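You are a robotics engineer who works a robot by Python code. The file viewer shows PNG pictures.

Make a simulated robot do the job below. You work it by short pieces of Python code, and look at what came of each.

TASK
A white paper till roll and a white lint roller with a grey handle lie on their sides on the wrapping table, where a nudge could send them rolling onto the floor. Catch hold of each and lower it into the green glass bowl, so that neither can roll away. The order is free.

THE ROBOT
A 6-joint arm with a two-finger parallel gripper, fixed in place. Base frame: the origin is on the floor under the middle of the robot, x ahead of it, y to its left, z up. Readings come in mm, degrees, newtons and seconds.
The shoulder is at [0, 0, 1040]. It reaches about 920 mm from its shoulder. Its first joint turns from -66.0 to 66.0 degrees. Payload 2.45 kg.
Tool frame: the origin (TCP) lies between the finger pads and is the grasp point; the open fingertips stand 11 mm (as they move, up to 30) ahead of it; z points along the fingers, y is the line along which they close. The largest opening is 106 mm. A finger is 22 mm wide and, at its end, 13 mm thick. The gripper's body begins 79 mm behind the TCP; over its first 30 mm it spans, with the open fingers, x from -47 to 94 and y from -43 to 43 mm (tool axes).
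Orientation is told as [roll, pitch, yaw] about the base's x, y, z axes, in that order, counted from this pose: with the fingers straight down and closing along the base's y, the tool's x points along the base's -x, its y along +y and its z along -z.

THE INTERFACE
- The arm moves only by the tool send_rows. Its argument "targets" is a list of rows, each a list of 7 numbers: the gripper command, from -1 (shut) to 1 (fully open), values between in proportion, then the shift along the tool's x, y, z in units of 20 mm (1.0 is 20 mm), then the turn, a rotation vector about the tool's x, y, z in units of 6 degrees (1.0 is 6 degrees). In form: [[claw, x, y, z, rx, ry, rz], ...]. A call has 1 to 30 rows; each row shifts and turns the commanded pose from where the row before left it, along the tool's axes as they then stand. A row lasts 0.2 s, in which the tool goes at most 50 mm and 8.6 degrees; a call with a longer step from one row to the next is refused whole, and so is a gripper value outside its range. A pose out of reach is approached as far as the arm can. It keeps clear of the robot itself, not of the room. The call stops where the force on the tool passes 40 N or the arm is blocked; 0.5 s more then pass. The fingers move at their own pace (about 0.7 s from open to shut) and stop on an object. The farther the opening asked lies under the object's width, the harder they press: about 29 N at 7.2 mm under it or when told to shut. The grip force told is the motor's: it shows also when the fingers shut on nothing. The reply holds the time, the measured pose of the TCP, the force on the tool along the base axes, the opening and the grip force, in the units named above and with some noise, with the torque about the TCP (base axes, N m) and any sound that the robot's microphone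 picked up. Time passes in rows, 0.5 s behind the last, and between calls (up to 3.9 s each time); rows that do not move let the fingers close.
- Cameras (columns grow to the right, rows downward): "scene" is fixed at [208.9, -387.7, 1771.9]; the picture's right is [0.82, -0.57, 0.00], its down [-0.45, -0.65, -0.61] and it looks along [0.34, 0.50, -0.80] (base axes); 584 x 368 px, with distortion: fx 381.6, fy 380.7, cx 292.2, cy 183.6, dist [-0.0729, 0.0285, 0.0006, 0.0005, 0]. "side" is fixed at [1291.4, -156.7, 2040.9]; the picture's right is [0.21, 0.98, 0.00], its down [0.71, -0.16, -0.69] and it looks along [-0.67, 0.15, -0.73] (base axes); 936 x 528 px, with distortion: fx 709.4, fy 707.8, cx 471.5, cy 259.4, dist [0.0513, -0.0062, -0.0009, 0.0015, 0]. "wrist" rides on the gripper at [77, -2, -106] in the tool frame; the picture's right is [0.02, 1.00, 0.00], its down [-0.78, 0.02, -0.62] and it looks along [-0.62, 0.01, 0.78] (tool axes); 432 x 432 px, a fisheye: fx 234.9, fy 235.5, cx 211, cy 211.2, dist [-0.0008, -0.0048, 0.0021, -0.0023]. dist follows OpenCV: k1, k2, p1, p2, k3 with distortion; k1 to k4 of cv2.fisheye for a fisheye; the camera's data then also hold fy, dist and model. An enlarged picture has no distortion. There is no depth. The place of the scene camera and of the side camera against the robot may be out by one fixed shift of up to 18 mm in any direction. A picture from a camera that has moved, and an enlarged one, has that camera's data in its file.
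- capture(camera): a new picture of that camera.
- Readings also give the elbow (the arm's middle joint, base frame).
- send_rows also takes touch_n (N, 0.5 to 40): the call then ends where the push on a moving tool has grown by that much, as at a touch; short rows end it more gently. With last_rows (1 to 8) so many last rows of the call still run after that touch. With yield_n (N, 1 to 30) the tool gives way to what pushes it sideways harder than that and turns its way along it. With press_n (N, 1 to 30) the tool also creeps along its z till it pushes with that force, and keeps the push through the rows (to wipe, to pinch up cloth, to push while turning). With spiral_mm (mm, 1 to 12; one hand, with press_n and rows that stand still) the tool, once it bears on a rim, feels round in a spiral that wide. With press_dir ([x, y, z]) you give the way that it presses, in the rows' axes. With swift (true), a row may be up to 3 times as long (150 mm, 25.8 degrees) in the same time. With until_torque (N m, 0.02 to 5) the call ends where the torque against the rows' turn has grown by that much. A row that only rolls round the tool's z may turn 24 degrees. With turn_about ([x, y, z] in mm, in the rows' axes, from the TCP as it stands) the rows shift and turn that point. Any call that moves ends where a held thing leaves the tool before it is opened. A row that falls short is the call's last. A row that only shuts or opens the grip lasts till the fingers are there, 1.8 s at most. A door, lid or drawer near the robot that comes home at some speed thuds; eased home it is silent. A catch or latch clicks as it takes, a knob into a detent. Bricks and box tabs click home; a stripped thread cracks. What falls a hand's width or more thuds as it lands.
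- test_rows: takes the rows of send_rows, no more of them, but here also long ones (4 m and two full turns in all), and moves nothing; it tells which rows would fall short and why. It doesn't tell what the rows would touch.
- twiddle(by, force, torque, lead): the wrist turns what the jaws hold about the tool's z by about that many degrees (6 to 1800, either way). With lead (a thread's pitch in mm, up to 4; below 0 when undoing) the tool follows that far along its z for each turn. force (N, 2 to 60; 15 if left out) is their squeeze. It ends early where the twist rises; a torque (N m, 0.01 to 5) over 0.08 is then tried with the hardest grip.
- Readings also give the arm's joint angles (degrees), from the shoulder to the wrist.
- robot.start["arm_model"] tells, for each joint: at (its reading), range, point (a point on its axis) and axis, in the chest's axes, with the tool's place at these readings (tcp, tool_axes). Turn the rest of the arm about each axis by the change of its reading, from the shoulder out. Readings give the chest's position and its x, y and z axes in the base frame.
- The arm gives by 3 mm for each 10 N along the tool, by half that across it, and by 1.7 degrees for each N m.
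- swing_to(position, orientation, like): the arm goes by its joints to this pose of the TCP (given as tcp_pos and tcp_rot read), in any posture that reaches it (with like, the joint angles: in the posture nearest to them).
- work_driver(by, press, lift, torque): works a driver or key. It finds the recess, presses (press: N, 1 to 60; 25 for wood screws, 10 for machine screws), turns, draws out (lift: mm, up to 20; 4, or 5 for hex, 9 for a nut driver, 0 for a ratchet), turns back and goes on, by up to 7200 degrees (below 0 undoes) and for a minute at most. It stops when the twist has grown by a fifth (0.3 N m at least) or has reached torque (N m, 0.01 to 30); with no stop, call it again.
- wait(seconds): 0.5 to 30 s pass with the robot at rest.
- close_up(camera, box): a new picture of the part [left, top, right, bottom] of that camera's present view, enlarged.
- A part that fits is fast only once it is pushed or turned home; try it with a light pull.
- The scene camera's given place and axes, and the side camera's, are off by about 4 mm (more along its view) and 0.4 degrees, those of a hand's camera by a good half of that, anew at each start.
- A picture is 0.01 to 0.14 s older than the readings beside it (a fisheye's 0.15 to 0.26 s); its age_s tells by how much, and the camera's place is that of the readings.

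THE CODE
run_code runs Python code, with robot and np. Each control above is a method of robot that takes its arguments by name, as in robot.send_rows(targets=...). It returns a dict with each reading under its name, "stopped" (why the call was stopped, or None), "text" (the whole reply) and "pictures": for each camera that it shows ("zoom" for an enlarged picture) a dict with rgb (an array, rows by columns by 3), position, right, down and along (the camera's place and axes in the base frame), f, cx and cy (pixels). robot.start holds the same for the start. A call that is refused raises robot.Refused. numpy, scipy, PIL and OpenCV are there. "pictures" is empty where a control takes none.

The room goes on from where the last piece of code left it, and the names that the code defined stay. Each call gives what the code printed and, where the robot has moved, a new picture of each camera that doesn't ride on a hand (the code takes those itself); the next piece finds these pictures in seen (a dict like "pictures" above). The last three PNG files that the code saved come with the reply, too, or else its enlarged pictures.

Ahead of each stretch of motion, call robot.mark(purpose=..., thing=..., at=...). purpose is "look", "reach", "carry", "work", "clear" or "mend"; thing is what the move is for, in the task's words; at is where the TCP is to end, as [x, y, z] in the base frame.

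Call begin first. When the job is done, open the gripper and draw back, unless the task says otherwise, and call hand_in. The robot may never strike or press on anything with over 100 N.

Request:
begin()

```text
The code runs in /workdir/runs/start0.
time: 0.0
tcp_pos: [277.0, 220.6, 1276.5]
tcp_rot: [0.0, -0.2, 0.0]
contact_force: [0.6, 0.6, -1.3]
torque: [-0.02, -0.04, 0.0]
gripper_width: 105.8
finger_force: 0.0
joint angles: [-38.7, 1.4, 0.0, 58.5, -0.1, 89.9, 38.7]
elbow: [9.0, 5.0, 1350.7]
chest position: [0.4, 1.1, 1040.5]
chest axes: [[1.0, -0.0002, 0.0], [0.0002, 1.0, 0.0], [0.0, 0.0, 1.0]]
at 0 s; pictures: scene, side
```

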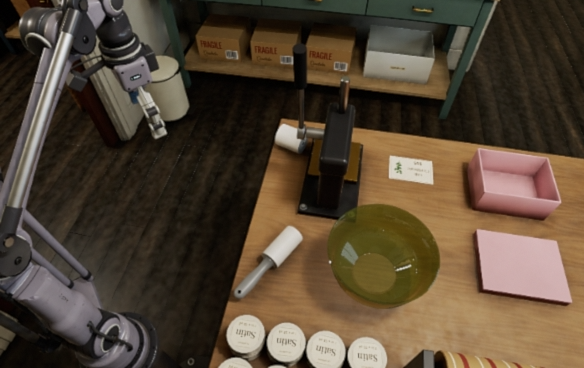

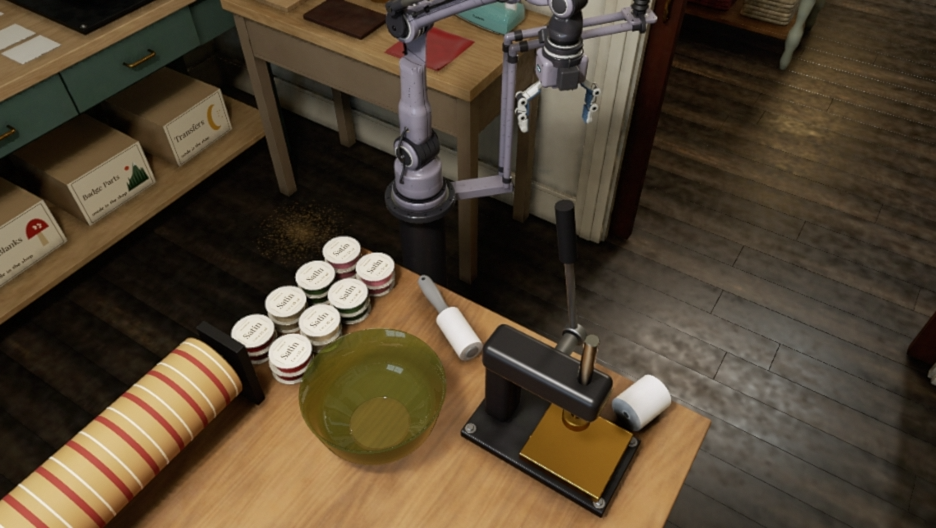

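```python
print(robot.start.keys())
print(robot.start['arm_model'])
for k,v in robot.start['pictures'].items():
    print(k,{a:b for a,b in v.items() if a!='rgb'})
from PIL import Image
z1=robot.close_up(camera='side',box=[570,330,726,460])
z2=robot.close_up(camera='scene',box=[255,100,345,170])
z3=robot.capture(camera='wrist')
print(z1['text']); 
for z in (z1,z2,z3):
  for k,v in z['pictures'].items():
    print(k,v['rgb'].shape,{a:b for a,b in v.items() if a!='rgb'})
Image.fromarray(z1['pictures']['zoom']['rgb']).save('a.png')
Image.fromarray(z2['pictures']['zoom']['rgb']).save('b.png')
Image.fromarray(z3['pictures']['wrist']['rgb']).resize((864,864)).save('c.png')
```

```text
dict_keys(['stopped', 'text', 'time', 'tcp_pos', 'tcp_rot', 'contact_force', 'torque', 'gripper_width', 'finger_force', 'joint angles', 'elbow', 'chest position', 'chest axes', 'pictures', 'arm_model'])
{'at': [-38.65, 1.38, 0.0, 58.51, -0.08, 89.87, 38.7], 'range': [[-64.0, 64.0], [-52.0, 84.0], [0.0, 0.0], [28.0, 167.0], [-164.0, 164.0], [-115.0, 115.0], [-172.0, 172.0]], 'point': [[0.0, 0.0, -115.0], [0.0, 0.0, 0.0], [1.8, 1.4, 93.6], [5.8, 4.7, 311.9], [197.6, 158.1, 462.3], [275.7, 220.5, 462.3], [275.9, 220.6, 398.3]], 'axis': [[0.0, 0.0, -1.0], [0.0, 0.0, 0.0], [0.0, 0.0, 0.0], [0.0, 0.0, 0.0], [0.781, 0.6246, 0.0], [-0.6246, 0.781, -0.0014], [0.0026, 0.0003, -1.0]], 'slides': [False, False, False, False, False, False, False], 'tcp': [276.3, 220.6, 236.3], 'tool_axes': [[-1.0, 0.0008, -0.0026], [0.0008, 1.0, 0.0004], [0.0026, 0.0003, -1.0]]}
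scene {'position': array([ 208.9, -387.7, 1771.9]), 'right': array([ 0.8235, -0.5673,  0.    ]), 'down': array([-0.4511, -0.6547, -0.6065]), 'along': array([ 0.3441,  0.4995, -0.7951]), 'f': 381.6, 'cx': 292.2, 'cy': 183.6, 'fy': 380.7, 'dist': array([-0.0729,  0.0285,  0.0006,  0.0005,  0.    ]), 'model': 'radial', 'age_s': 0.099}
wrist {'position': array([ 200.8,  218. , 1382.5]), 'right': array([-2.140e-02,  9.998e-01,  4.000e-04]), 'down': array([0.7822, 0.0165, 0.6228]), 'along': array([ 0.6226,  0.0137, -0.7824]), 'f': 234.9, 'cx': 211.0, 'cy': 211.2, 'fy': 235.5, 'dist': array([-0.0008, -0.0048,  0.0021, -0.0023]), 'model': 'fisheye', 'age_s': 0.203}
side {'position': array([1291.4, -156.7, 2040.9]), 'right': array([0.2141, 0.9768, 0.    ]), 'down': array([ 0.7113, -0.1559, -0.6854]), 'along': array([-0.6695,  0.1467, -0.7282]), 'f': 709.4, 'cx': 471.5, 'cy': 259.4, 'fy': 707.8, 'dist': array([ 0.0513, -0.0062, -0.0009,  0.0015,  0.    ]), 'model': 'radial', 'age_s': 0.11}
4.05 times; it has an f, cx and cy of its own
zoom (526, 936, 3) {'position': array([1291.4, -156.7, 2040.9]), 'right': array([0.2141, 0.9768, 0.    ]), 'down': array([ 0.7113, -0.1559, -0.6854]), 'along': array([-0.6695,  0.1467, -0.7282]), 'f': 2872.2, 'cx': -241.2, 'cy': -284.8, 'age_s': 0.11}
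zoom (372, 584, 3) {'position': array([ 208.9, -387.7, 1771.9]), 'right': array([ 0.8235, -0.5673,  0.    ]), 'down': array([-0.4511, -0.6547, -0.6065]), 'along': array([ 0.3441,  0.4995, -0.7951]), 'f': 2011.8, 'cx': 250.7, 'cy': 443.8, 'age_s': 0.099}
wrist (432, 432, 3) {'position': array([ 200.8,  218. , 1382.5]), 'right': array([-2.140e-02,  9.998e-01,  4.000e-04]), 'down': array([0.7822, 0.0165, 0.6228]), 'along': array([ 0.6226,  0.0137, -0.7824]), 'f': 234.9, 'cx': 211.0, 'cy': 211.2, 'fy': 235.5, 'dist': array([-0.0008, -0.0048,  0.0021, -0.0023]), 'model': 'fisheye', 'age_s': 0.203}
at 0 s; pictures: a.png, b.png, c.png
```

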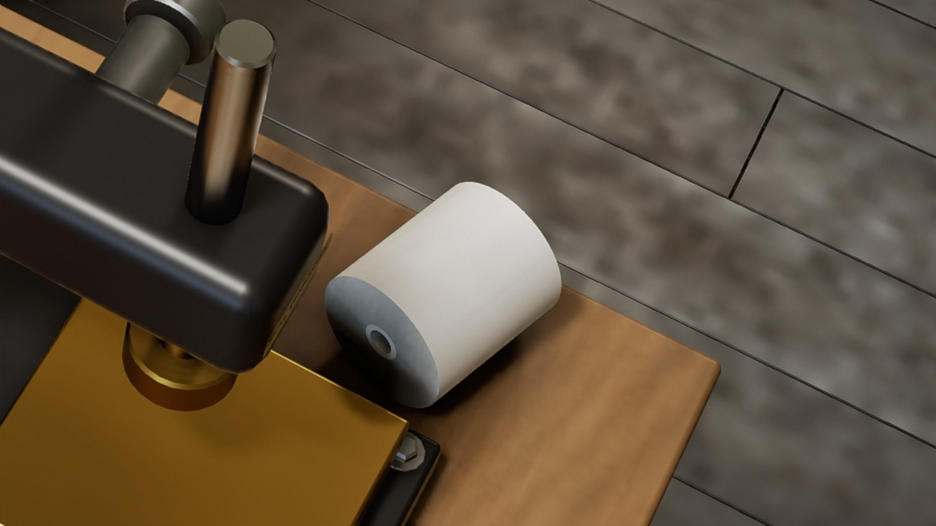

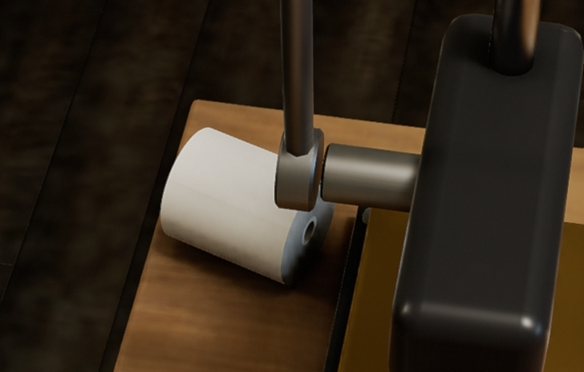

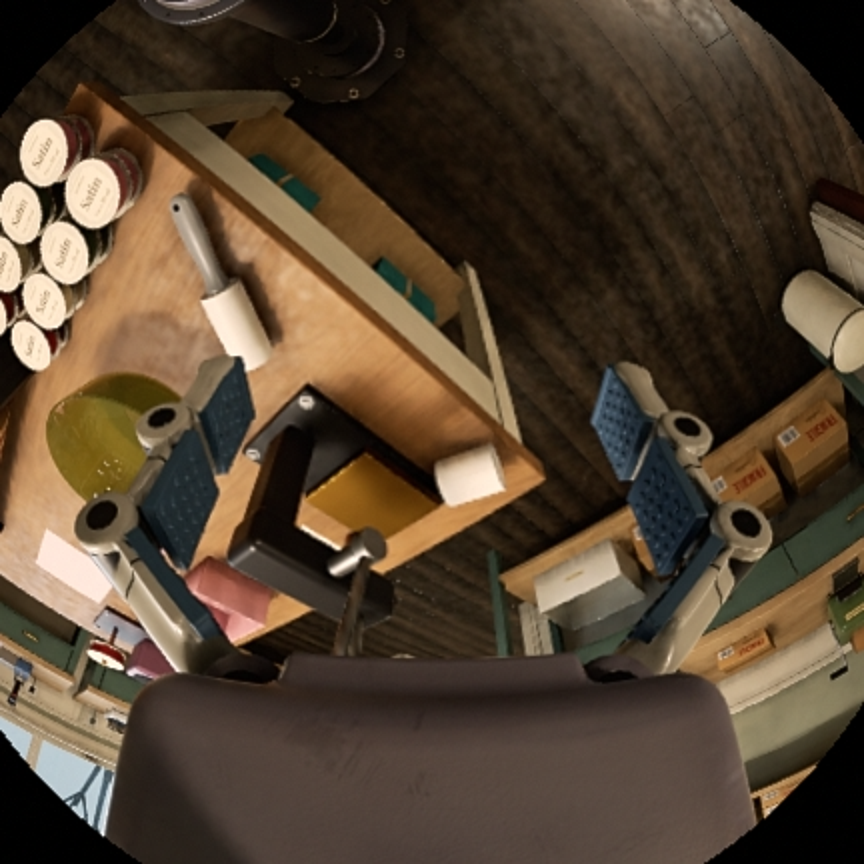

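```python
import cv2
from scipy.spatial.transform import Rotation as Rot
from scipy.optimize import least_squares
def Kd(c):
    K=np.array([[c['f'],0,c['cx']],[0,c.get('fy',c['f']),c['cy']],[0,0,1.]])
    return K
def Rc(c): return np.array([c['right'],c['down'],c['along']],float)
def ray(c,uv):
    p=np.array(uv,float).reshape(1,1,2); m=c.get('model')
    if m=='fisheye': n=cv2.fisheye.undistortPoints(p,Kd(c),np.array(c['dist'],float))
    elif m=='radial': n=cv2.undistortPoints(p,Kd(c),np.array(c['dist'],float))
    else: n=cv2.undistortPoints(p,Kd(c),None)
    d=Rc(c).T@np.array([*n.ravel(),1]); return np.array(c['position'],float),d/np.linalg.norm(d)
def proj(c,P):
    P=np.atleast_2d(np.array(P,float)); X=(P-c['position'])@Rc(c).T; m=c.get('model'); z=np.zeros(3)
    if m=='fisheye': u,_=cv2.fisheye.projectPoints(X.reshape(-1,1,3),z,z,Kd(c),np.array(c['dist'],float))
    elif m=='radial': u,_=cv2.projectPoints(X,z,z,Kd(c),np.array(c['dist'],float))
    else: u,_=cv2.projectPoints(X,z,z,Kd(c),None)
    return u.reshape(-1,2)
def tri(*obs):
    A=np.zeros((3,3));b=np.zeros(3);rs=[]
    for c,uv in obs:
        o,d=ray(c,uv);M=np.eye(3)-np.outer(d,d);A+=M;b+=M@o;rs.append((o,M))
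    P=np.linalg.solve(A,b)
    return P.round(1),[round(float(np.linalg.norm(M@(P-o))),1) for o,M in rs]
def onz(c,uv,z):
    o,d=ray(c,uv);return (o+d*(z-o[2])/d[2]).round(1)
def zoom(cam,box,name=None,s=1):
    c=robot.close_up(camera=cam,box=box)['pictures']['zoom']
    if name:
        im=Image.fromarray(c['rgb']); 
        if s!=1: im=im.resize((int(im.width*s),int(im.height*s)),Image.LANCZOS)
        im.save(name)
    return c
S0=robot.start['pictures']
Zs_roll=z1['pictures']['zoom'];Zc_roll=z2['pictures']['zoom'];W0=z3['pictures']['wrist']
print('corner',tri((Zs_roll,(720,364)),(Zc_roll,(193,99))), tri((Zs_roll,(720,364)),(Zc_roll,(193,99)),(W0,(272.5,239.5))))
print('roll hole',tri((Zs_roll,(380,342)),(Zc_roll,(310,231))))
Zw_roll=zoom('wrist',[195,195,285,285],'a.png',2)
Zs_l=zoom('side',[380,265,540,375],'b.png')
Zc_l=zoom('scene',[215,215,325,305],'c.png',1.5)
```

```text
corner (array([719.1, 417.3, 885.4]), [0.4, 0.4]) (array([717.1, 421.8, 878.1]), [1.9, 5.4, 4.4])
roll hole (array([694. , 256.5, 919.7]), [0.5, 0.5])
at 0 s; pictures: a.png, b.png, c.png
```

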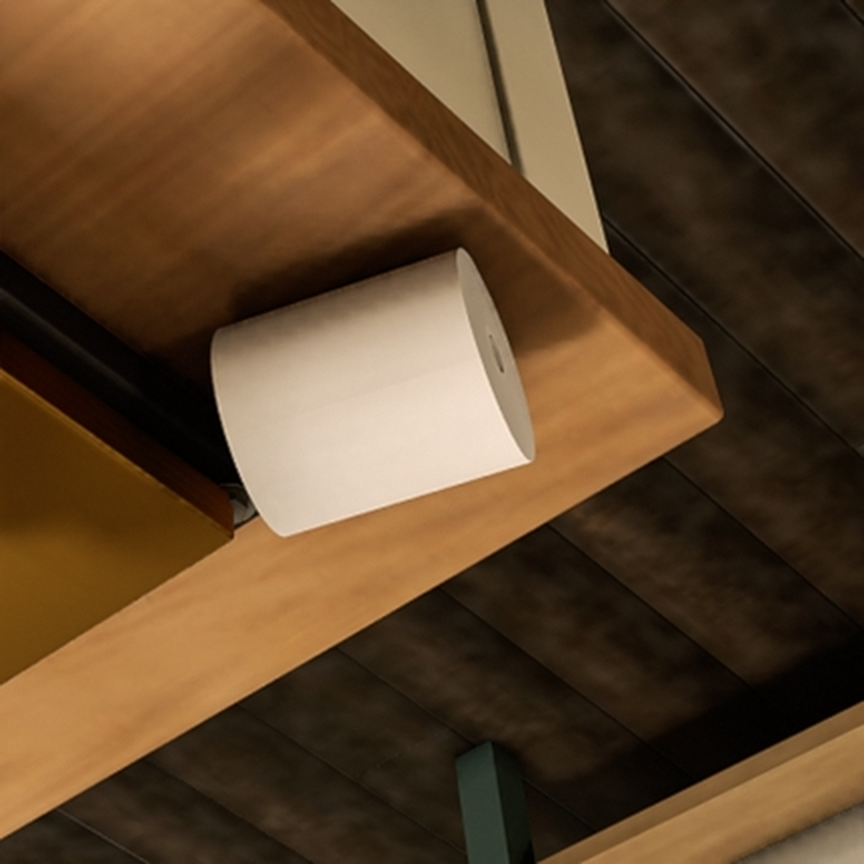

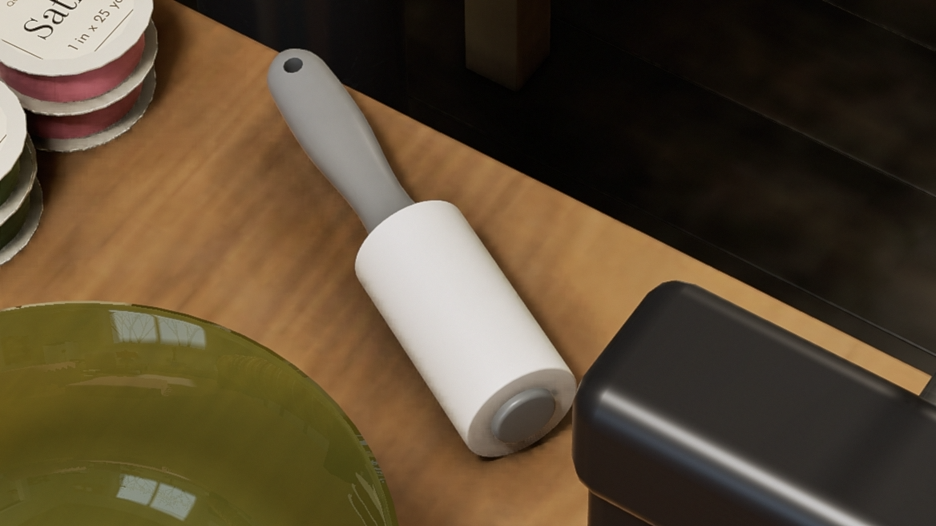

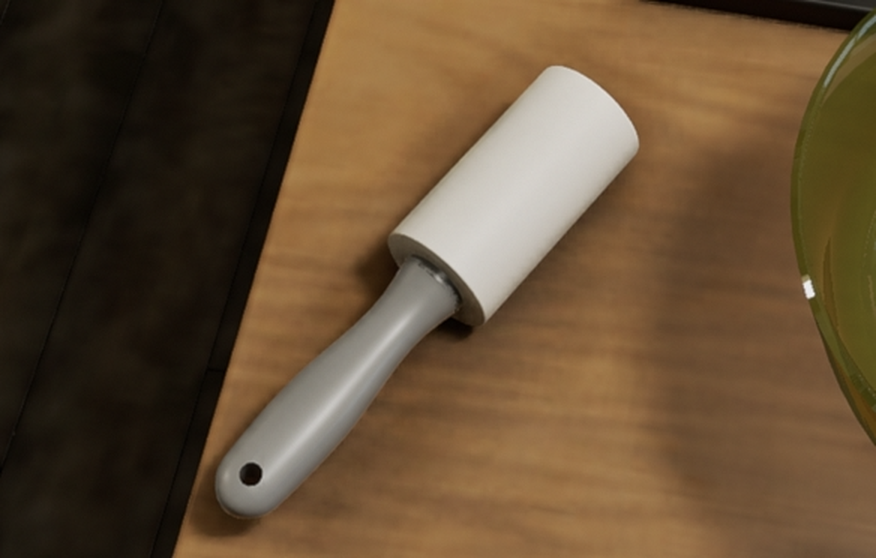

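```python
Zw_l=zoom('wrist',[65,85,185,215],'a.png',2)
Zs_p=zoom('side',[440,190,720,528],'b.png')
Zc_p=zoom('scene',[250,35,400,230],'c.png',2)
```

```text
at 0 s; pictures: a.png, b.png, c.png
```

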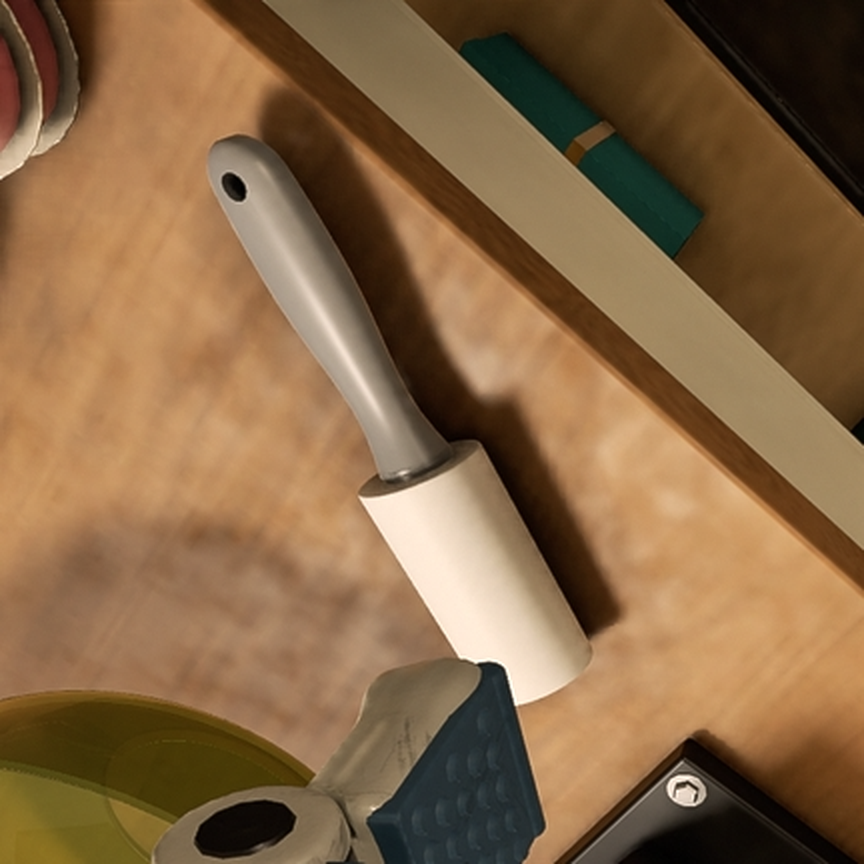

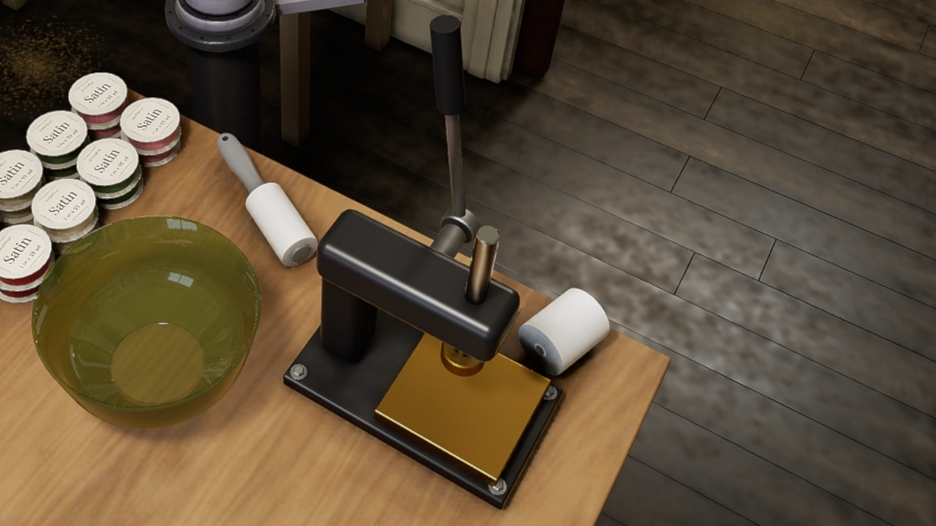

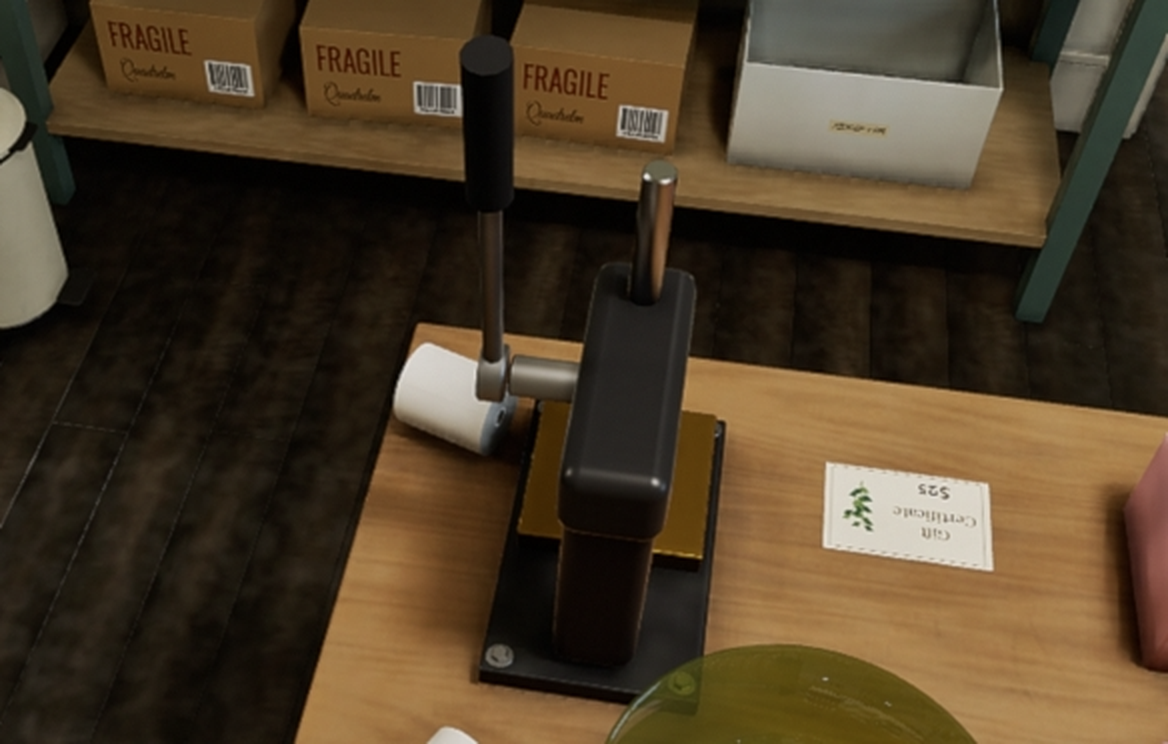

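```python
Zw_p=zoom('wrist',[105,180,255,330],'a.png',2)
Zs_b=zoom('side',[280,315,490,475],'b.png')
Zc_b=zoom('scene',[290,190,450,320],'c.png',1.5)
```

```text
at 0 s; pictures: a.png, b.png, c.png
```

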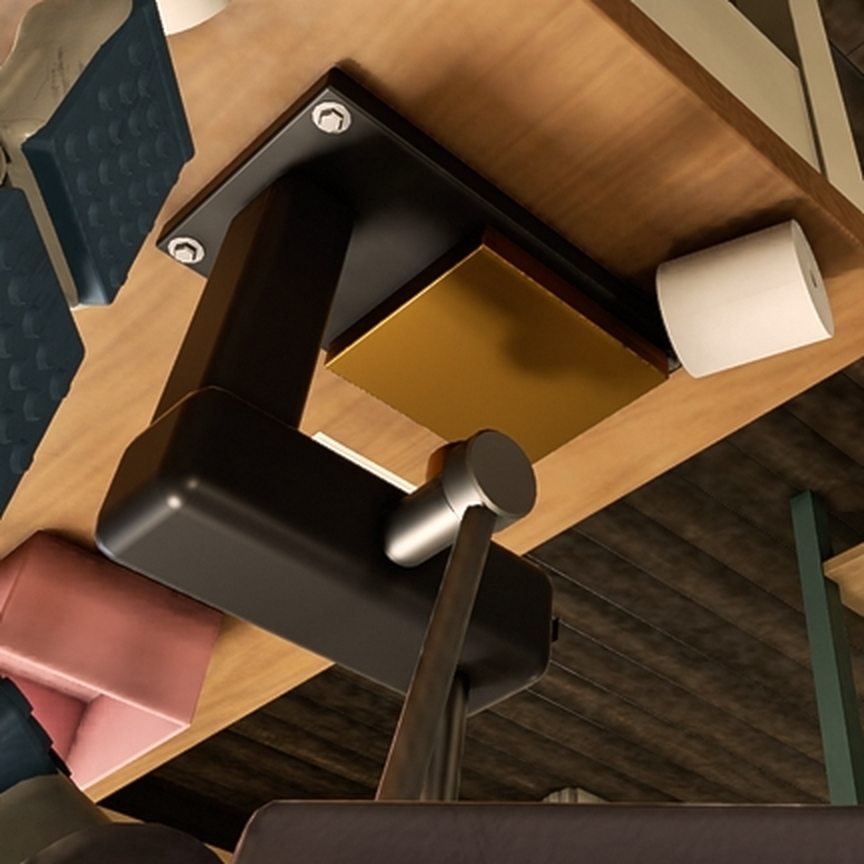

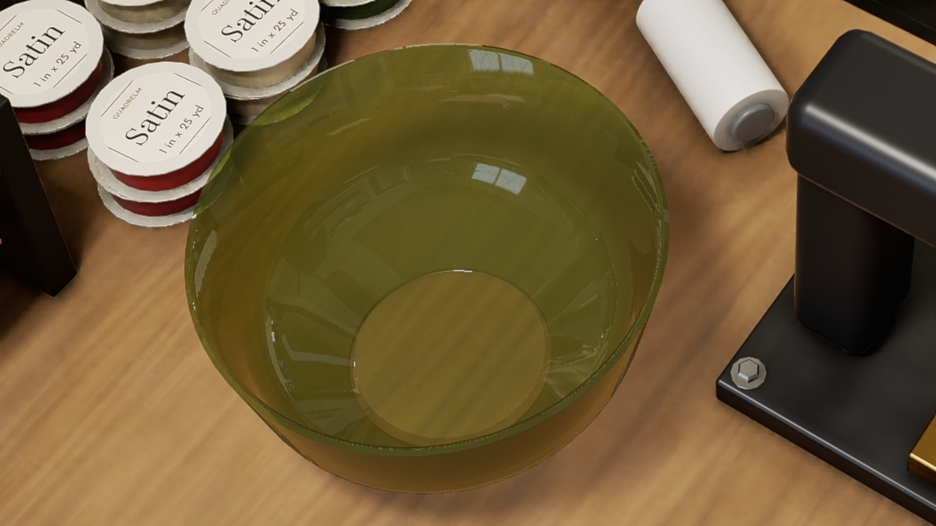

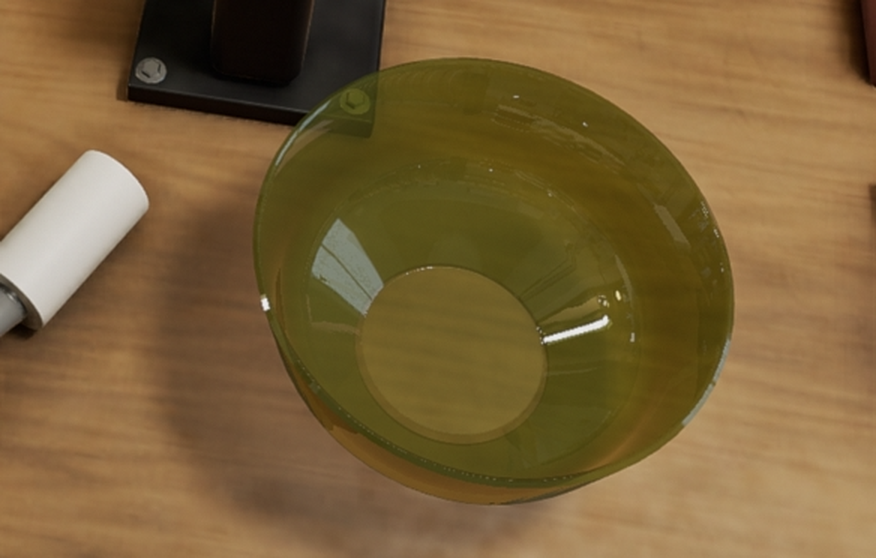

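```python
def sc(u,v,s): return ((u+.5)/s-.5,(v+.5)/s-.5)
pts={
'corner':[('side',Zs_roll,(719,364)),('scene',Zc_roll,(193,100)),('wrist',Zw_roll,sc(721,414,2))],
'hole':[('side',Zs_l,(293,65)),('scene',Zc_l,sc(251,474,1.5)),('wrist',Zw_l,sc(234,186,2))],
'boltA':[('scene',Zc_b,sc(151,68,1.5)),('wrist',Zw_l,sc(686,794,2))],
'boltB':[('side',Zs_b,(748,369)),('scene',Zc_b,sc(355,98,1.5)),('wrist',Zw_p,sc(184,253,2))],
'gold1':[('side',Zs_roll,(408,422)),('wrist',Zw_roll,sc(233,538,2))],
'gold2':[('scene',Zc_p,sc(518,531,2)),('wrist',Zw_p,sc(482,246,2))],
'gold3':[('side',Zs_p,(375,411)),('scene',Zc_p,sc(702,558,2)),('wrist',Zw_p,sc(326,366,2))],
'gold4':[('side',Zs_p,(496,479)),('scene',Zc_p,sc(716,415,2))],
'lever':[('side',Zs_p,(445,23)),('scene',Zc_p,sc(487,55,2))],
'ram':[('side',Zs_roll,(245,42)),('scene',Zc_p,sc(660,171,2))],
'rollhole':[('side',Zs_roll,(380,342)),('scene',Zc_roll,(310,231))],
}
def adj(c,cam,x):
    i={'side':0,'scene':1,'wrist':2}[cam]; p=x[3+6*i:9+6*i]; c=dict(c)
    R=Rc(c)
    R2=Rot.from_rotvec(np.radians(p[3:])).as_matrix()@R
    c['position']=np.array(c['position'])+R.T@p[:3]+(x[:3] if i<2 else 0)
    c['right'],c['down'],c['along']=R2
    return c
def BA(pts):
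    names=list(pts); P0=[tri(*[(c,uv) for _,c,uv in pts[n]])[0] for n in names]
    def res(x):
        r=list(x[:3]/9)
        for i,s in enumerate((1,1,.55)):
            r+=list(x[3+6*i:6+6*i]/(np.array([2.5,2.5,4])*s))+list(x[6+6*i:9+6*i]/(.25*s))
        for j,n in enumerate(names):
            P=x[21+3*j:24+3*j]
            for cam,c,uv in pts[n]:
                c2=adj(c,cam,x); d=np.linalg.norm(P-c2['position'])
                r+=list((proj(c2,P)[0]-uv)*d/c['f']/0.8)
        return np.array(r)
    s=least_squares(res,np.r_[np.zeros(21),np.ravel(P0)])
    print('cost',s.cost,'shift',s.x[:3].round(1)); print(s.x[3:21].reshape(3,6).round(2))
    out={n:s.x[21+3*j:24+3*j].round(1) for j,n in enumerate(names)}
    for n in out: print(n,out[n])
    return s.x[:21],out
X,PT=BA(pts)
```

```text
cost 2.1215998291309206 shift [-7.3  3.4 -0.6]
[[ 0.17 -0.14 -0.46  0.05  0.04  0.05]
 [-0.57  0.38  0.15  0.12  0.08 -0.12]
 [-0.08  0.14  0.24  0.01 -0.01 -0.01]]
corner [710.1 421.8 879.9]
hole [286.9 -40.  918.1]
boltA [553.3  77.3 906.1]
boltB [646.3 -16.4 906.8]
gold1 [728.4 256.7 921.3]
gold2 [622.8 151.8 922.5]
gold3 [722.2  54.  920.3]
gold4 [825.7 158.2 921.9]
lever [ 576.6  137.1 1353.2]
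ram [ 718.2  148.2 1213.6]
rollhole [685.2 260.9 914.9]
at 0 s; pictures: none, as the robot has not moved
```

```python
def A(c,cam): return adj(c,cam,X)
def outline(c,seed,thr=25):
    im=c['rgb']; hsv=cv2.cvtColor(im,cv2.COLOR_RGB2HSV)
    return hsv
def cylpts(C,yaw,pit,R,L,n=90):
    a=np.array([np.cos(yaw)*np.cos(pit),np.sin(yaw)*np.cos(pit),np.sin(pit)]);u=np.cross([0,0,1],a);u/=np.linalg.norm(u);v=np.cross(a,u)
    t=np.linspace(0,2*np.pi,n,endpoint=False);ring=R*(np.outer(np.cos(t),u)+np.outer(np.sin(t),v))
    return np.vstack([C+a*L/2+ring,C-a*L/2+ring])
from scipy.spatial import ConvexHull
def sdh(uv,q):
    h=ConvexHull(uv); return (np.array(q)@h.equations[:,:2].T+h.equations[:,2]).max(1)
roll_obs=[('side',Zs_roll,[(338,274),(400,227),(456,185),(470,182),(500,192),(530,219),(553,254),(561,285),(556,304),(500,349),(437,400),(422,408),(325,298)]),
('scene',Zc_roll,[(209,127),(245,140),(275,153),(190,139),(172,167),(162,200),(161,220),(167,234),(220,257),(283,284)]),
('wrist',Zw_roll,[sc(*p,2) for p in [(218,328),(340,288),(459,248),(480,277),(510,350),(530,420),(534,458),(410,499),(286,536),(258,511),(230,450),(212,380),(211,350)]])]
lint_obs=[('side',Zs_l,[(355,265),(361,243),(420,202),(440,200),(457,208),(510,283),(570,370),(576,388),(357,277),(410,358),(469,447),(490,457),(530,447)]),
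('scene',Zc_l,[sc(*p,1.5) for p in [(392,233),(470,150),(545,70),(560,65),(600,86),(630,118),(639,143),(635,154),(560,238),(485,321),(388,244)]]),
('wrist',Zw_l,[sc(*p,2) for p in [(358,494),(400,563),(455,654),(481,443),(535,542),(590,646),(590,662),(560,689),(520,704),(465,439),(375,478)]])]
def fitcyl(obs,x0,fixp=False):
    def res(x):
        P=cylpts(x[:3],x[3],0 if fixp else x[4],x[5],x[6]);r=[]
        for cam,c,q in obs:
            c2=A(c,cam); r+=list(sdh(proj(c2,P),q)*np.linalg.norm(x[:3]-c2['position'])/c['f'])
        return np.array(r+[x[4]*.01])
    s=least_squares(res,x0,x_scale=[1,1,1,.02,.02,1,1]); x=s.x
    print('C',x[:3].round(1),'yaw',np.degrees(x[3]).round(1),'pit',np.degrees(x[4]).round(1),'R',x[5].round(1),'L',x[6].round(1),'rms',np.sqrt(np.mean(s.fun**2)).round(2)); return x
ROLL=fitcyl(roll_obs,[670,297,915,2.0,0,35,80],True)
LINT=fitcyl(lint_obs,[440,10,905,.3,0,25,100])
def circ(C,R,n=180):
    t=np.linspace(0,2*np.pi,n,endpoint=False);return np.c_[C[0]+R*np.cos(t),C[1]+R*np.sin(t),np.full(n,C[2])]
def fitc(obs,x0):
    def res(x):
        r=[]
        for cam,c,q in obs:
            c2=A(c,cam); r+=list(sdh(proj(c2,circ(x[:3],x[3])),q)*np.linalg.norm(x[:3]-c2['position'])/c['f'])
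        return np.array(r)
    s=least_squares(res,x0);print(s.x.round(1),np.sqrt(np.mean(s.fun**2)).round(2));return s.x
RIM=fitc([('side',Zs_b,[(185,265),(200,195),(240,133),(330,67),(450,43),(550,63),(630,122),(670,220),(650,310),(560,412),(420,456),(300,430),(215,360)]),
('scene',Zc_b,[sc(*p,1.5) for p in [(253,245),(272,160),(340,87),(460,57),(580,87),(680,172),(734,310),(700,415),(620,470),(530,488),(400,460),(310,390)]])],[560,-130,1000,130])
BOT=fitc([('side',Zs_b,[(351,365),(380,299),(460,269),(525,292),(551,345),(525,410),(375,420)]),
('scene',Zc_b,[sc(*p,1.5) for p in [(358,340),(382,285),(435,265),(505,288),(547,360),(525,420),(465,444),(390,415)]])],[560,-130,885,50])
print('hub',tri((A(Zc_roll,'scene'),(279,170)),(A(Zw_p,'wrist'),sc(502,473,2))))
print('handle tip',tri((A(Zs_l,'side'),(287,56)),(A(Zc_l,'scene'),sc(232,508,1.5)),(A(Zw_l,'wrist'),sc(226,141,2))))
for n,uv in dict(a=(520,298),b=(498,335),c=(348,210),d=(322,245)).items(): print(n,onz(A(Zs_p,'side'),uv,1125))
for n,uv in dict(a=(600,265),b=(695,275),c=(562,478),d=(668,490)).items(): print(n,onz(A(Zc_p,'scene'),sc(*uv,2),1125))
print('edge',onz(A(Zc_l,'scene'),sc(175,557,1.5),880),onz(A(Zc_l,'scene'),sc(336,0,1.5),880))
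```

```text
C [667.5 297.6 915. ] yaw 115.8 pit 0.0 R 34.2 L 79.9 rms 0.2
C [437.7   6.2 908.1] yaw 16.4 pit 0.3 R 26.0 L 99.6 rms 0.33
[ 590.  -174.  1006.1  125.2] 1.01
[ 590.1 -174.4  885.    55.7] 0.71
hub (array([ 602.2,  175.9, 1082.9]), [1.1, 1.1])
handle tip (array([274.7, -42.4, 909.7]), [1.6, 1.7, 0.2])
a [ 738.3  185.8 1125. ]
b [ 773.3  150.9 1125. ]
c [ 596.9   47.7 1125. ]
d [ 635.   11. 1125.]
a [ 703.   178.4 1125. ]
b [ 749.1  134.2 1125. ]
c [ 567.5   41.7 1125. ]
d [ 613.2   -1.4 1125. ]
edge [250.3 -36.8 880. ] [432.7 145.9 880. ]
at 0 s; pictures: none, as the robot has not moved
```

```python
R0=np.diag([-1.,1,-1])
def Rt(rpy): return Rot.from_euler('xyz',rpy,degrees=True).as_matrix()@R0
def rpy(R): return Rot.from_matrix(R@R0.T).as_euler('xyz',degrees=True)
def row(p0,Ra,p1,Rb,g):
    return [float(g),*(Ra.T@(np.array(p1)-p0)/20).tolist(),*(np.degrees(Rot.from_matrix(Ra.T@Rb).as_rotvec())/6).tolist()]
p0=np.array(robot.start['tcp_pos']);Rs=Rt(robot.start['tcp_rot'])
def lean(R,az,deg): # fingers point towards azimuth az
    ax=np.array([np.sin(np.radians(az)),-np.cos(np.radians(az)),0])
    return Rot.from_rotvec(ax*np.radians(deg)).as_matrix()@R
for yaw in (-64.2,25.8):
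  for t in (0,15,20,25,30,35,45):
    R=lean(Rt([0,0,yaw]),25.8,t)
    r=robot.test_rows(targets=[row(p0,Rs,[667.5,297.6,918],R,1)])
    print(yaw,t,R[:,2].round(2),r['text'])
Zs_g=zoom('side',[470,0,670,140],'a.png')
Zc_g=zoom('scene',[20,0,220,150],'b.png',1.5)
Zs_a=zoom('side',[330,0,700,240],'c.png')
```

```text
-64.2 0 [ 0.  0. -1.] would fall short: row 1 (row 1: the arm is stretched; short by 67.0 mm and 8.0 degrees; no clear posture reaches the last pose from here; it does with the tool turned by [13.0, -27.0, 0.0] degrees about the base axes)
-64.2 15 [ 0.23  0.11 -0.97] every row is in reach
-64.2 20 [ 0.31  0.15 -0.94] every row is in reach
-64.2 25 [ 0.38  0.18 -0.91] every row is in reach
-64.2 30 [ 0.45  0.22 -0.87] every row is in reach
-64.2 35 [ 0.52  0.25 -0.82] every row is in reach
-64.2 45 [ 0.64  0.31 -0.71] every row is in reach
25.8 0 [ 0.  0. -1.] would fall short: row 1 (row 1: the arm is stretched; short by 66.0 mm and 3.0 degrees; no clear posture reaches the last pose from here; it does with the tool turned by [13.0, -27.0, 0.0] degrees about the base axes)
25.8 15 [ 0.23  0.11 -0.97] every row is in reach
25.8 20 [ 0.31  0.15 -0.94] every row is in reach
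25.8 25 [ 0.38  0.18 -0.91] every row is in reach
25.8 30 [ 0.45  0.22 -0.87] every row is in reach
25.8 35 [ 0.52  0.25 -0.82] every row is in reach
25.8 45 [ 0.64  0.31 -0.71] every row is in reach
at 0 s; pictures: scene, side, a.png, b.png, c.png
```

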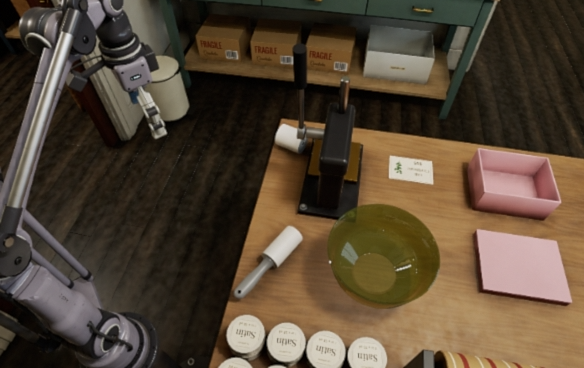

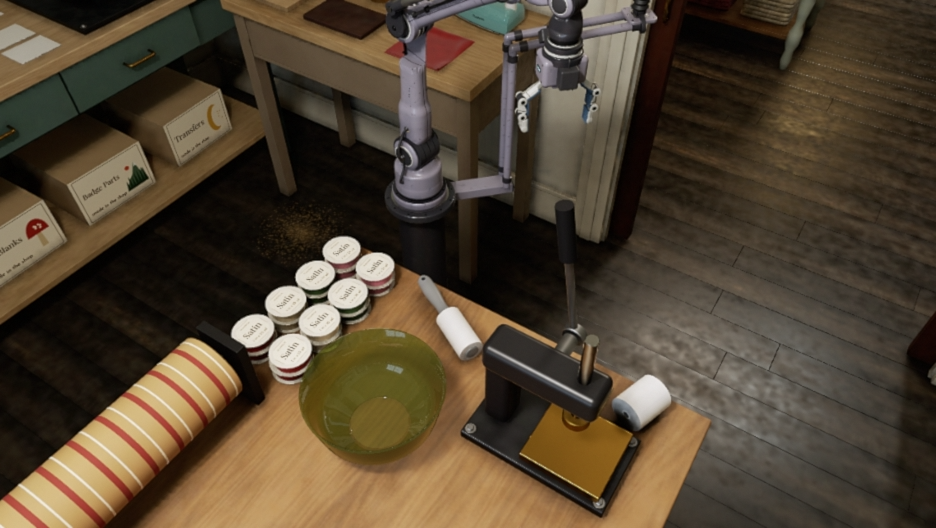

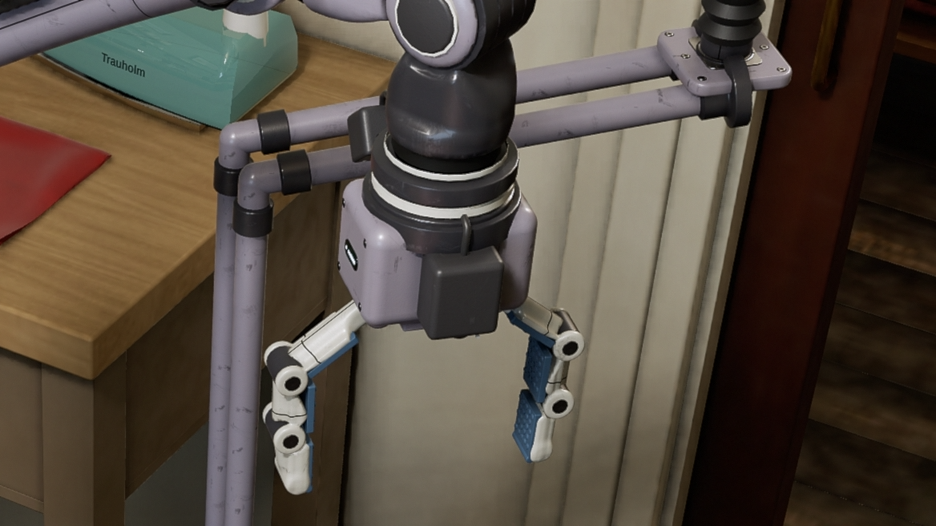

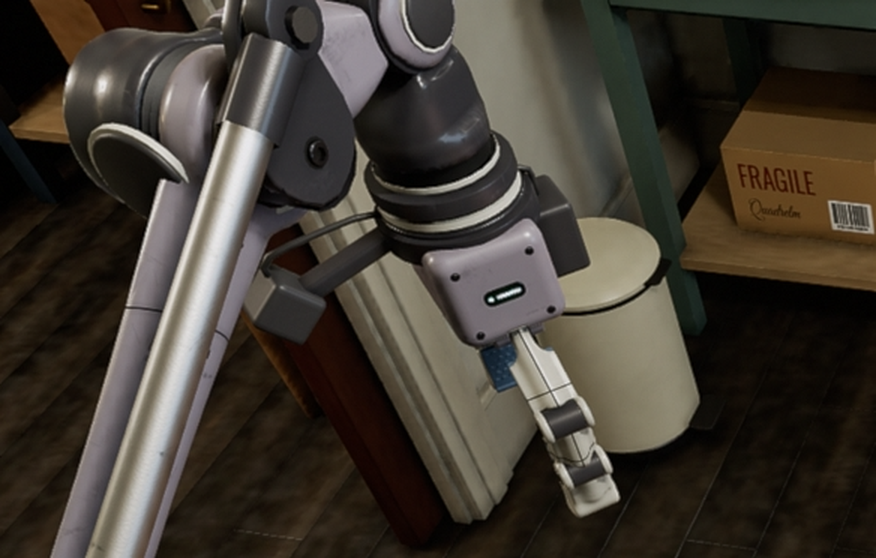

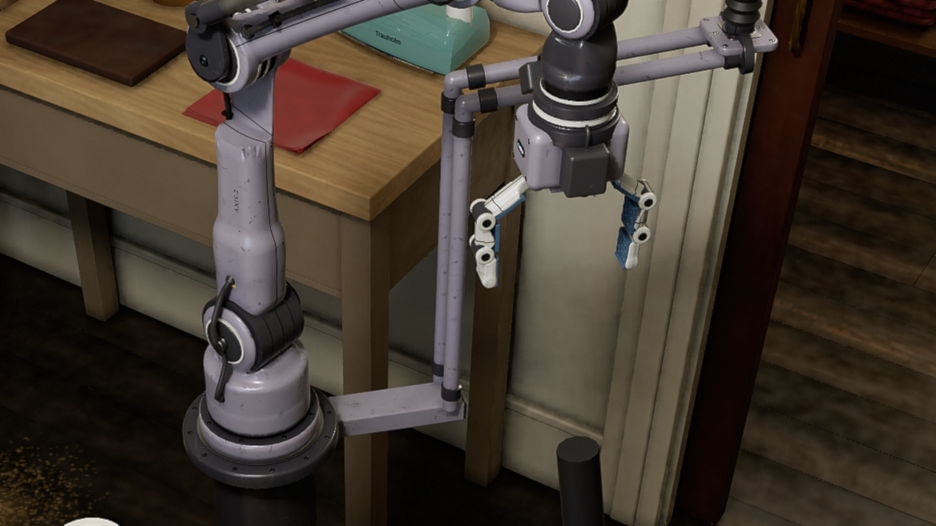

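```python
def enh(c,name,s):
    im=c['rgb'].astype(np.float32); lab=cv2.cvtColor(c['rgb'],cv2.COLOR_RGB2LAB)
    lab[...,0]=cv2.createCLAHE(5,(4,4)).apply(lab[...,0]); o=cv2.cvtColor(lab,cv2.COLOR_LAB2RGB)
    Image.fromarray(o).resize((int(o.shape[1]*s),int(o.shape[0]*s)),Image.LANCZOS).save(name)
enh(Zs_b,'a.png',1.5);enh(Zc_b,'b.png',2)
Zw_b=zoom('wrist',[10,170,110,270],'c.png',2)
```

```text
at 0 s; pictures: a.png, b.png, c.png
```

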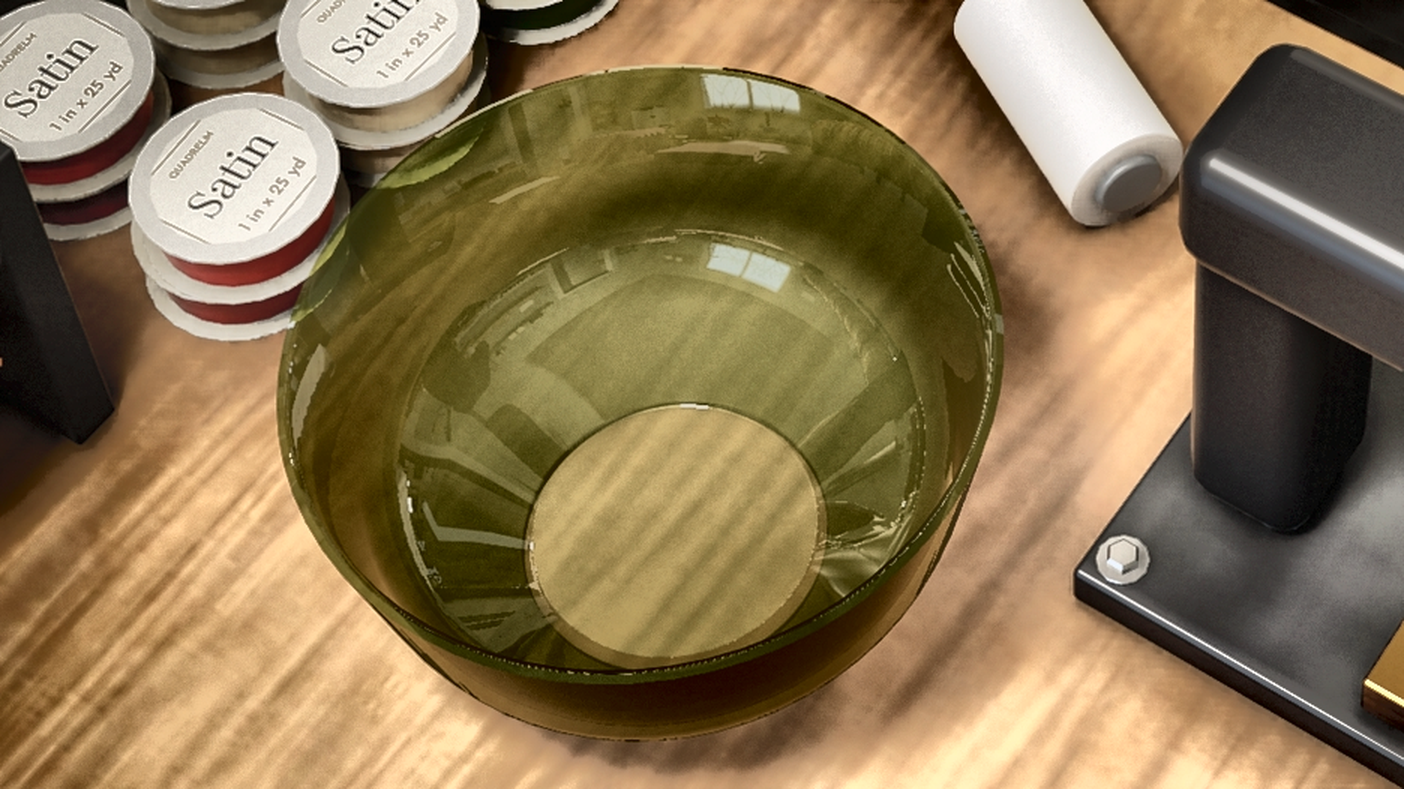

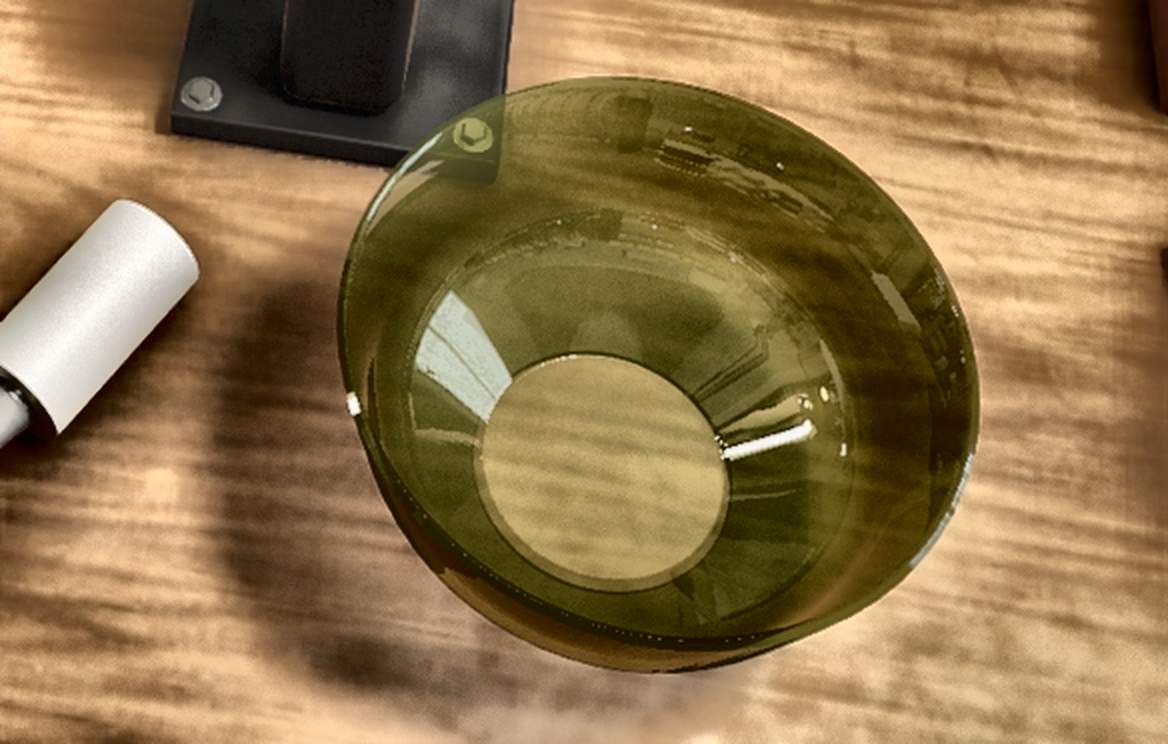

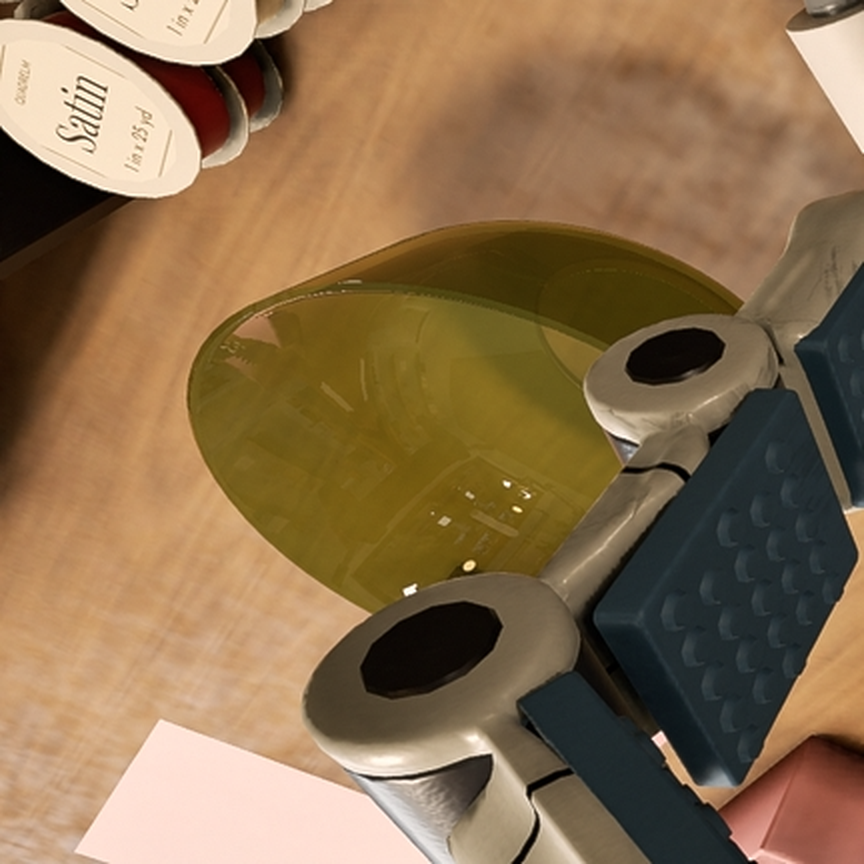

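```python
MID=fitc([('side',Zs_b,[sc(*p,1.5) for p in [(397,470),(410,390),(470,305),(570,248),(690,230),(800,255),(890,335),(922,430),(430,585)]]),
('scene',Zc_b,[sc(*p,2) for p in [(410,380),(440,290),(510,235),(600,212),(720,240),(820,335),(848,440),(810,560)]])],[590,-174,925,100])
OUT=fitc([('side',Zs_b,[sc(*p,1.5) for p in [(480,697),(560,730),(650,740),(760,720),(860,657),(920,585)]]),
('scene',Zc_b,[sc(*p,2) for p in [(440,578),(520,640),(600,667),(670,673),(740,662)]]),
('wrist',Zw_b,[sc(*p,2) for p in [(440,229),(510,220),(600,233),(700,277)]])],[590,-174,925,100])
RIM=fitc([('side',Zs_b,[sc(*p,1.5) for p in [(277,400),(296,305),(370,190),(500,100),(670,65),(820,92),(940,178),(1003,320),(975,475),(850,612),(620,683),(450,647),(320,540)]]),
('scene',Zc_b,[sc(*p,2) for p in [(337,320),(362,215),(450,119),(610,76),(770,113),(900,222),(980,400),(930,550),(830,620)]]),
('wrist',Zw_b,[sc(*p,2) for p in [(187,390),(205,465),(270,543),(360,604),(215,328)]])],[560,-130,1000,130])
# handle profile from scene picture
a=np.array([np.cos(LINT[3]),np.sin(LINT[3]),0]);C=LINT[:3]
def prof(c,uv):
    o,d=ray(c,uv);n=np.cross(a,d);n/=np.linalg.norm(n);r=(o-C)@n
    t=np.linalg.lstsq(np.c_[a,-d],o-C-r*n,rcond=None)[0][0];return round(t,1),round(r,1)
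print([prof(A(Zc_l,'scene'),sc(*p,1.5)) for p in [(405,260),(380,298),(350,330),(300,370),(260,413),(220,465),(216,490),(228,513),(460,308),(415,348),(385,387),(350,437),(310,477),(270,512)]])
print([prof(A(Zw_l,'wrist'),sc(*p,2)) for p in [(380,476),(365,430),(335,385),(290,325),(250,260),(210,180),(220,139),(450,448),(415,405),(388,355),(360,290),(320,220),(275,155)]])
print('mast',onz(A(Zs_a,'side'),(735,35),1300), onz(A(Zs_a,'side'),(450,400),880))
for t in (11,12,13,14):
    R=lean(Rt([0,0,-64.2]),25.8,t)
    print(t,robot.test_rows(targets=[row(p0,Rs,ROLL[:3]-8*R[:,2],R,1)])['text'])
```

```text
[ 590.2 -175.   949.    92.5] 1.3
[ 590.3 -174.6  930.4  106.4] 0.59
[ 590.3 -174.  1007.3  125.1] 1.05
[(np.float64(-53.1), np.float64(14.4)), (np.float64(-71.4), np.float64(11.3)), (np.float64(-89.1), np.float64(11.4)), (np.float64(-114.1), np.float64(15.1)), (np.float64(-136.7), np.float64(15.0)), (np.float64(-161.2), np.float64(12.7)), (np.float64(-168.8), np.float64(7.3)), (np.float64(-171.8), np.float64(-1.9)), (np.float64(-51.8), np.float64(-14.8)), (np.float64(-76.2), np.float64(-12.3)), (np.float64(-95.8), np.float64(-13.8)), (np.float64(-119.4), np.float64(-16.8)), (np.float64(-141.0), np.float64(-15.7)), (np.float64(-160.7), np.float64(-13.3))]
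[(np.float64(-53.1), np.float64(-14.9)), (np.float64(-70.5), np.float64(-10.8)), (np.float64(-88.9), np.float64(-11.8)), (np.float64(-112.6), np.float64(-14.5)), (np.float64(-135.8), np.float64(-14.8)), (np.float64(-161.4), np.float64(-12.4)), (np.float64(-171.2), np.float64(-2.5)), (np.float64(-52.4), np.float64(14.3)), (np.float64(-71.9), np.float64(10.6)), (np.float64(-91.6), np.float64(11.0)), (np.float64(-115.0), np.float64(13.7)), (np.float64(-139.7), np.float64(13.5)), (np.float64(-162.0), np.float64(10.9))]
mast [  -5.8  481.9 1300. ] [-18.  219.3 880. ]
11 every row is in reach
12 every row is in reach
13 every row is in reach
14 every row is in reach
at 0 s; pictures: scene, side
```

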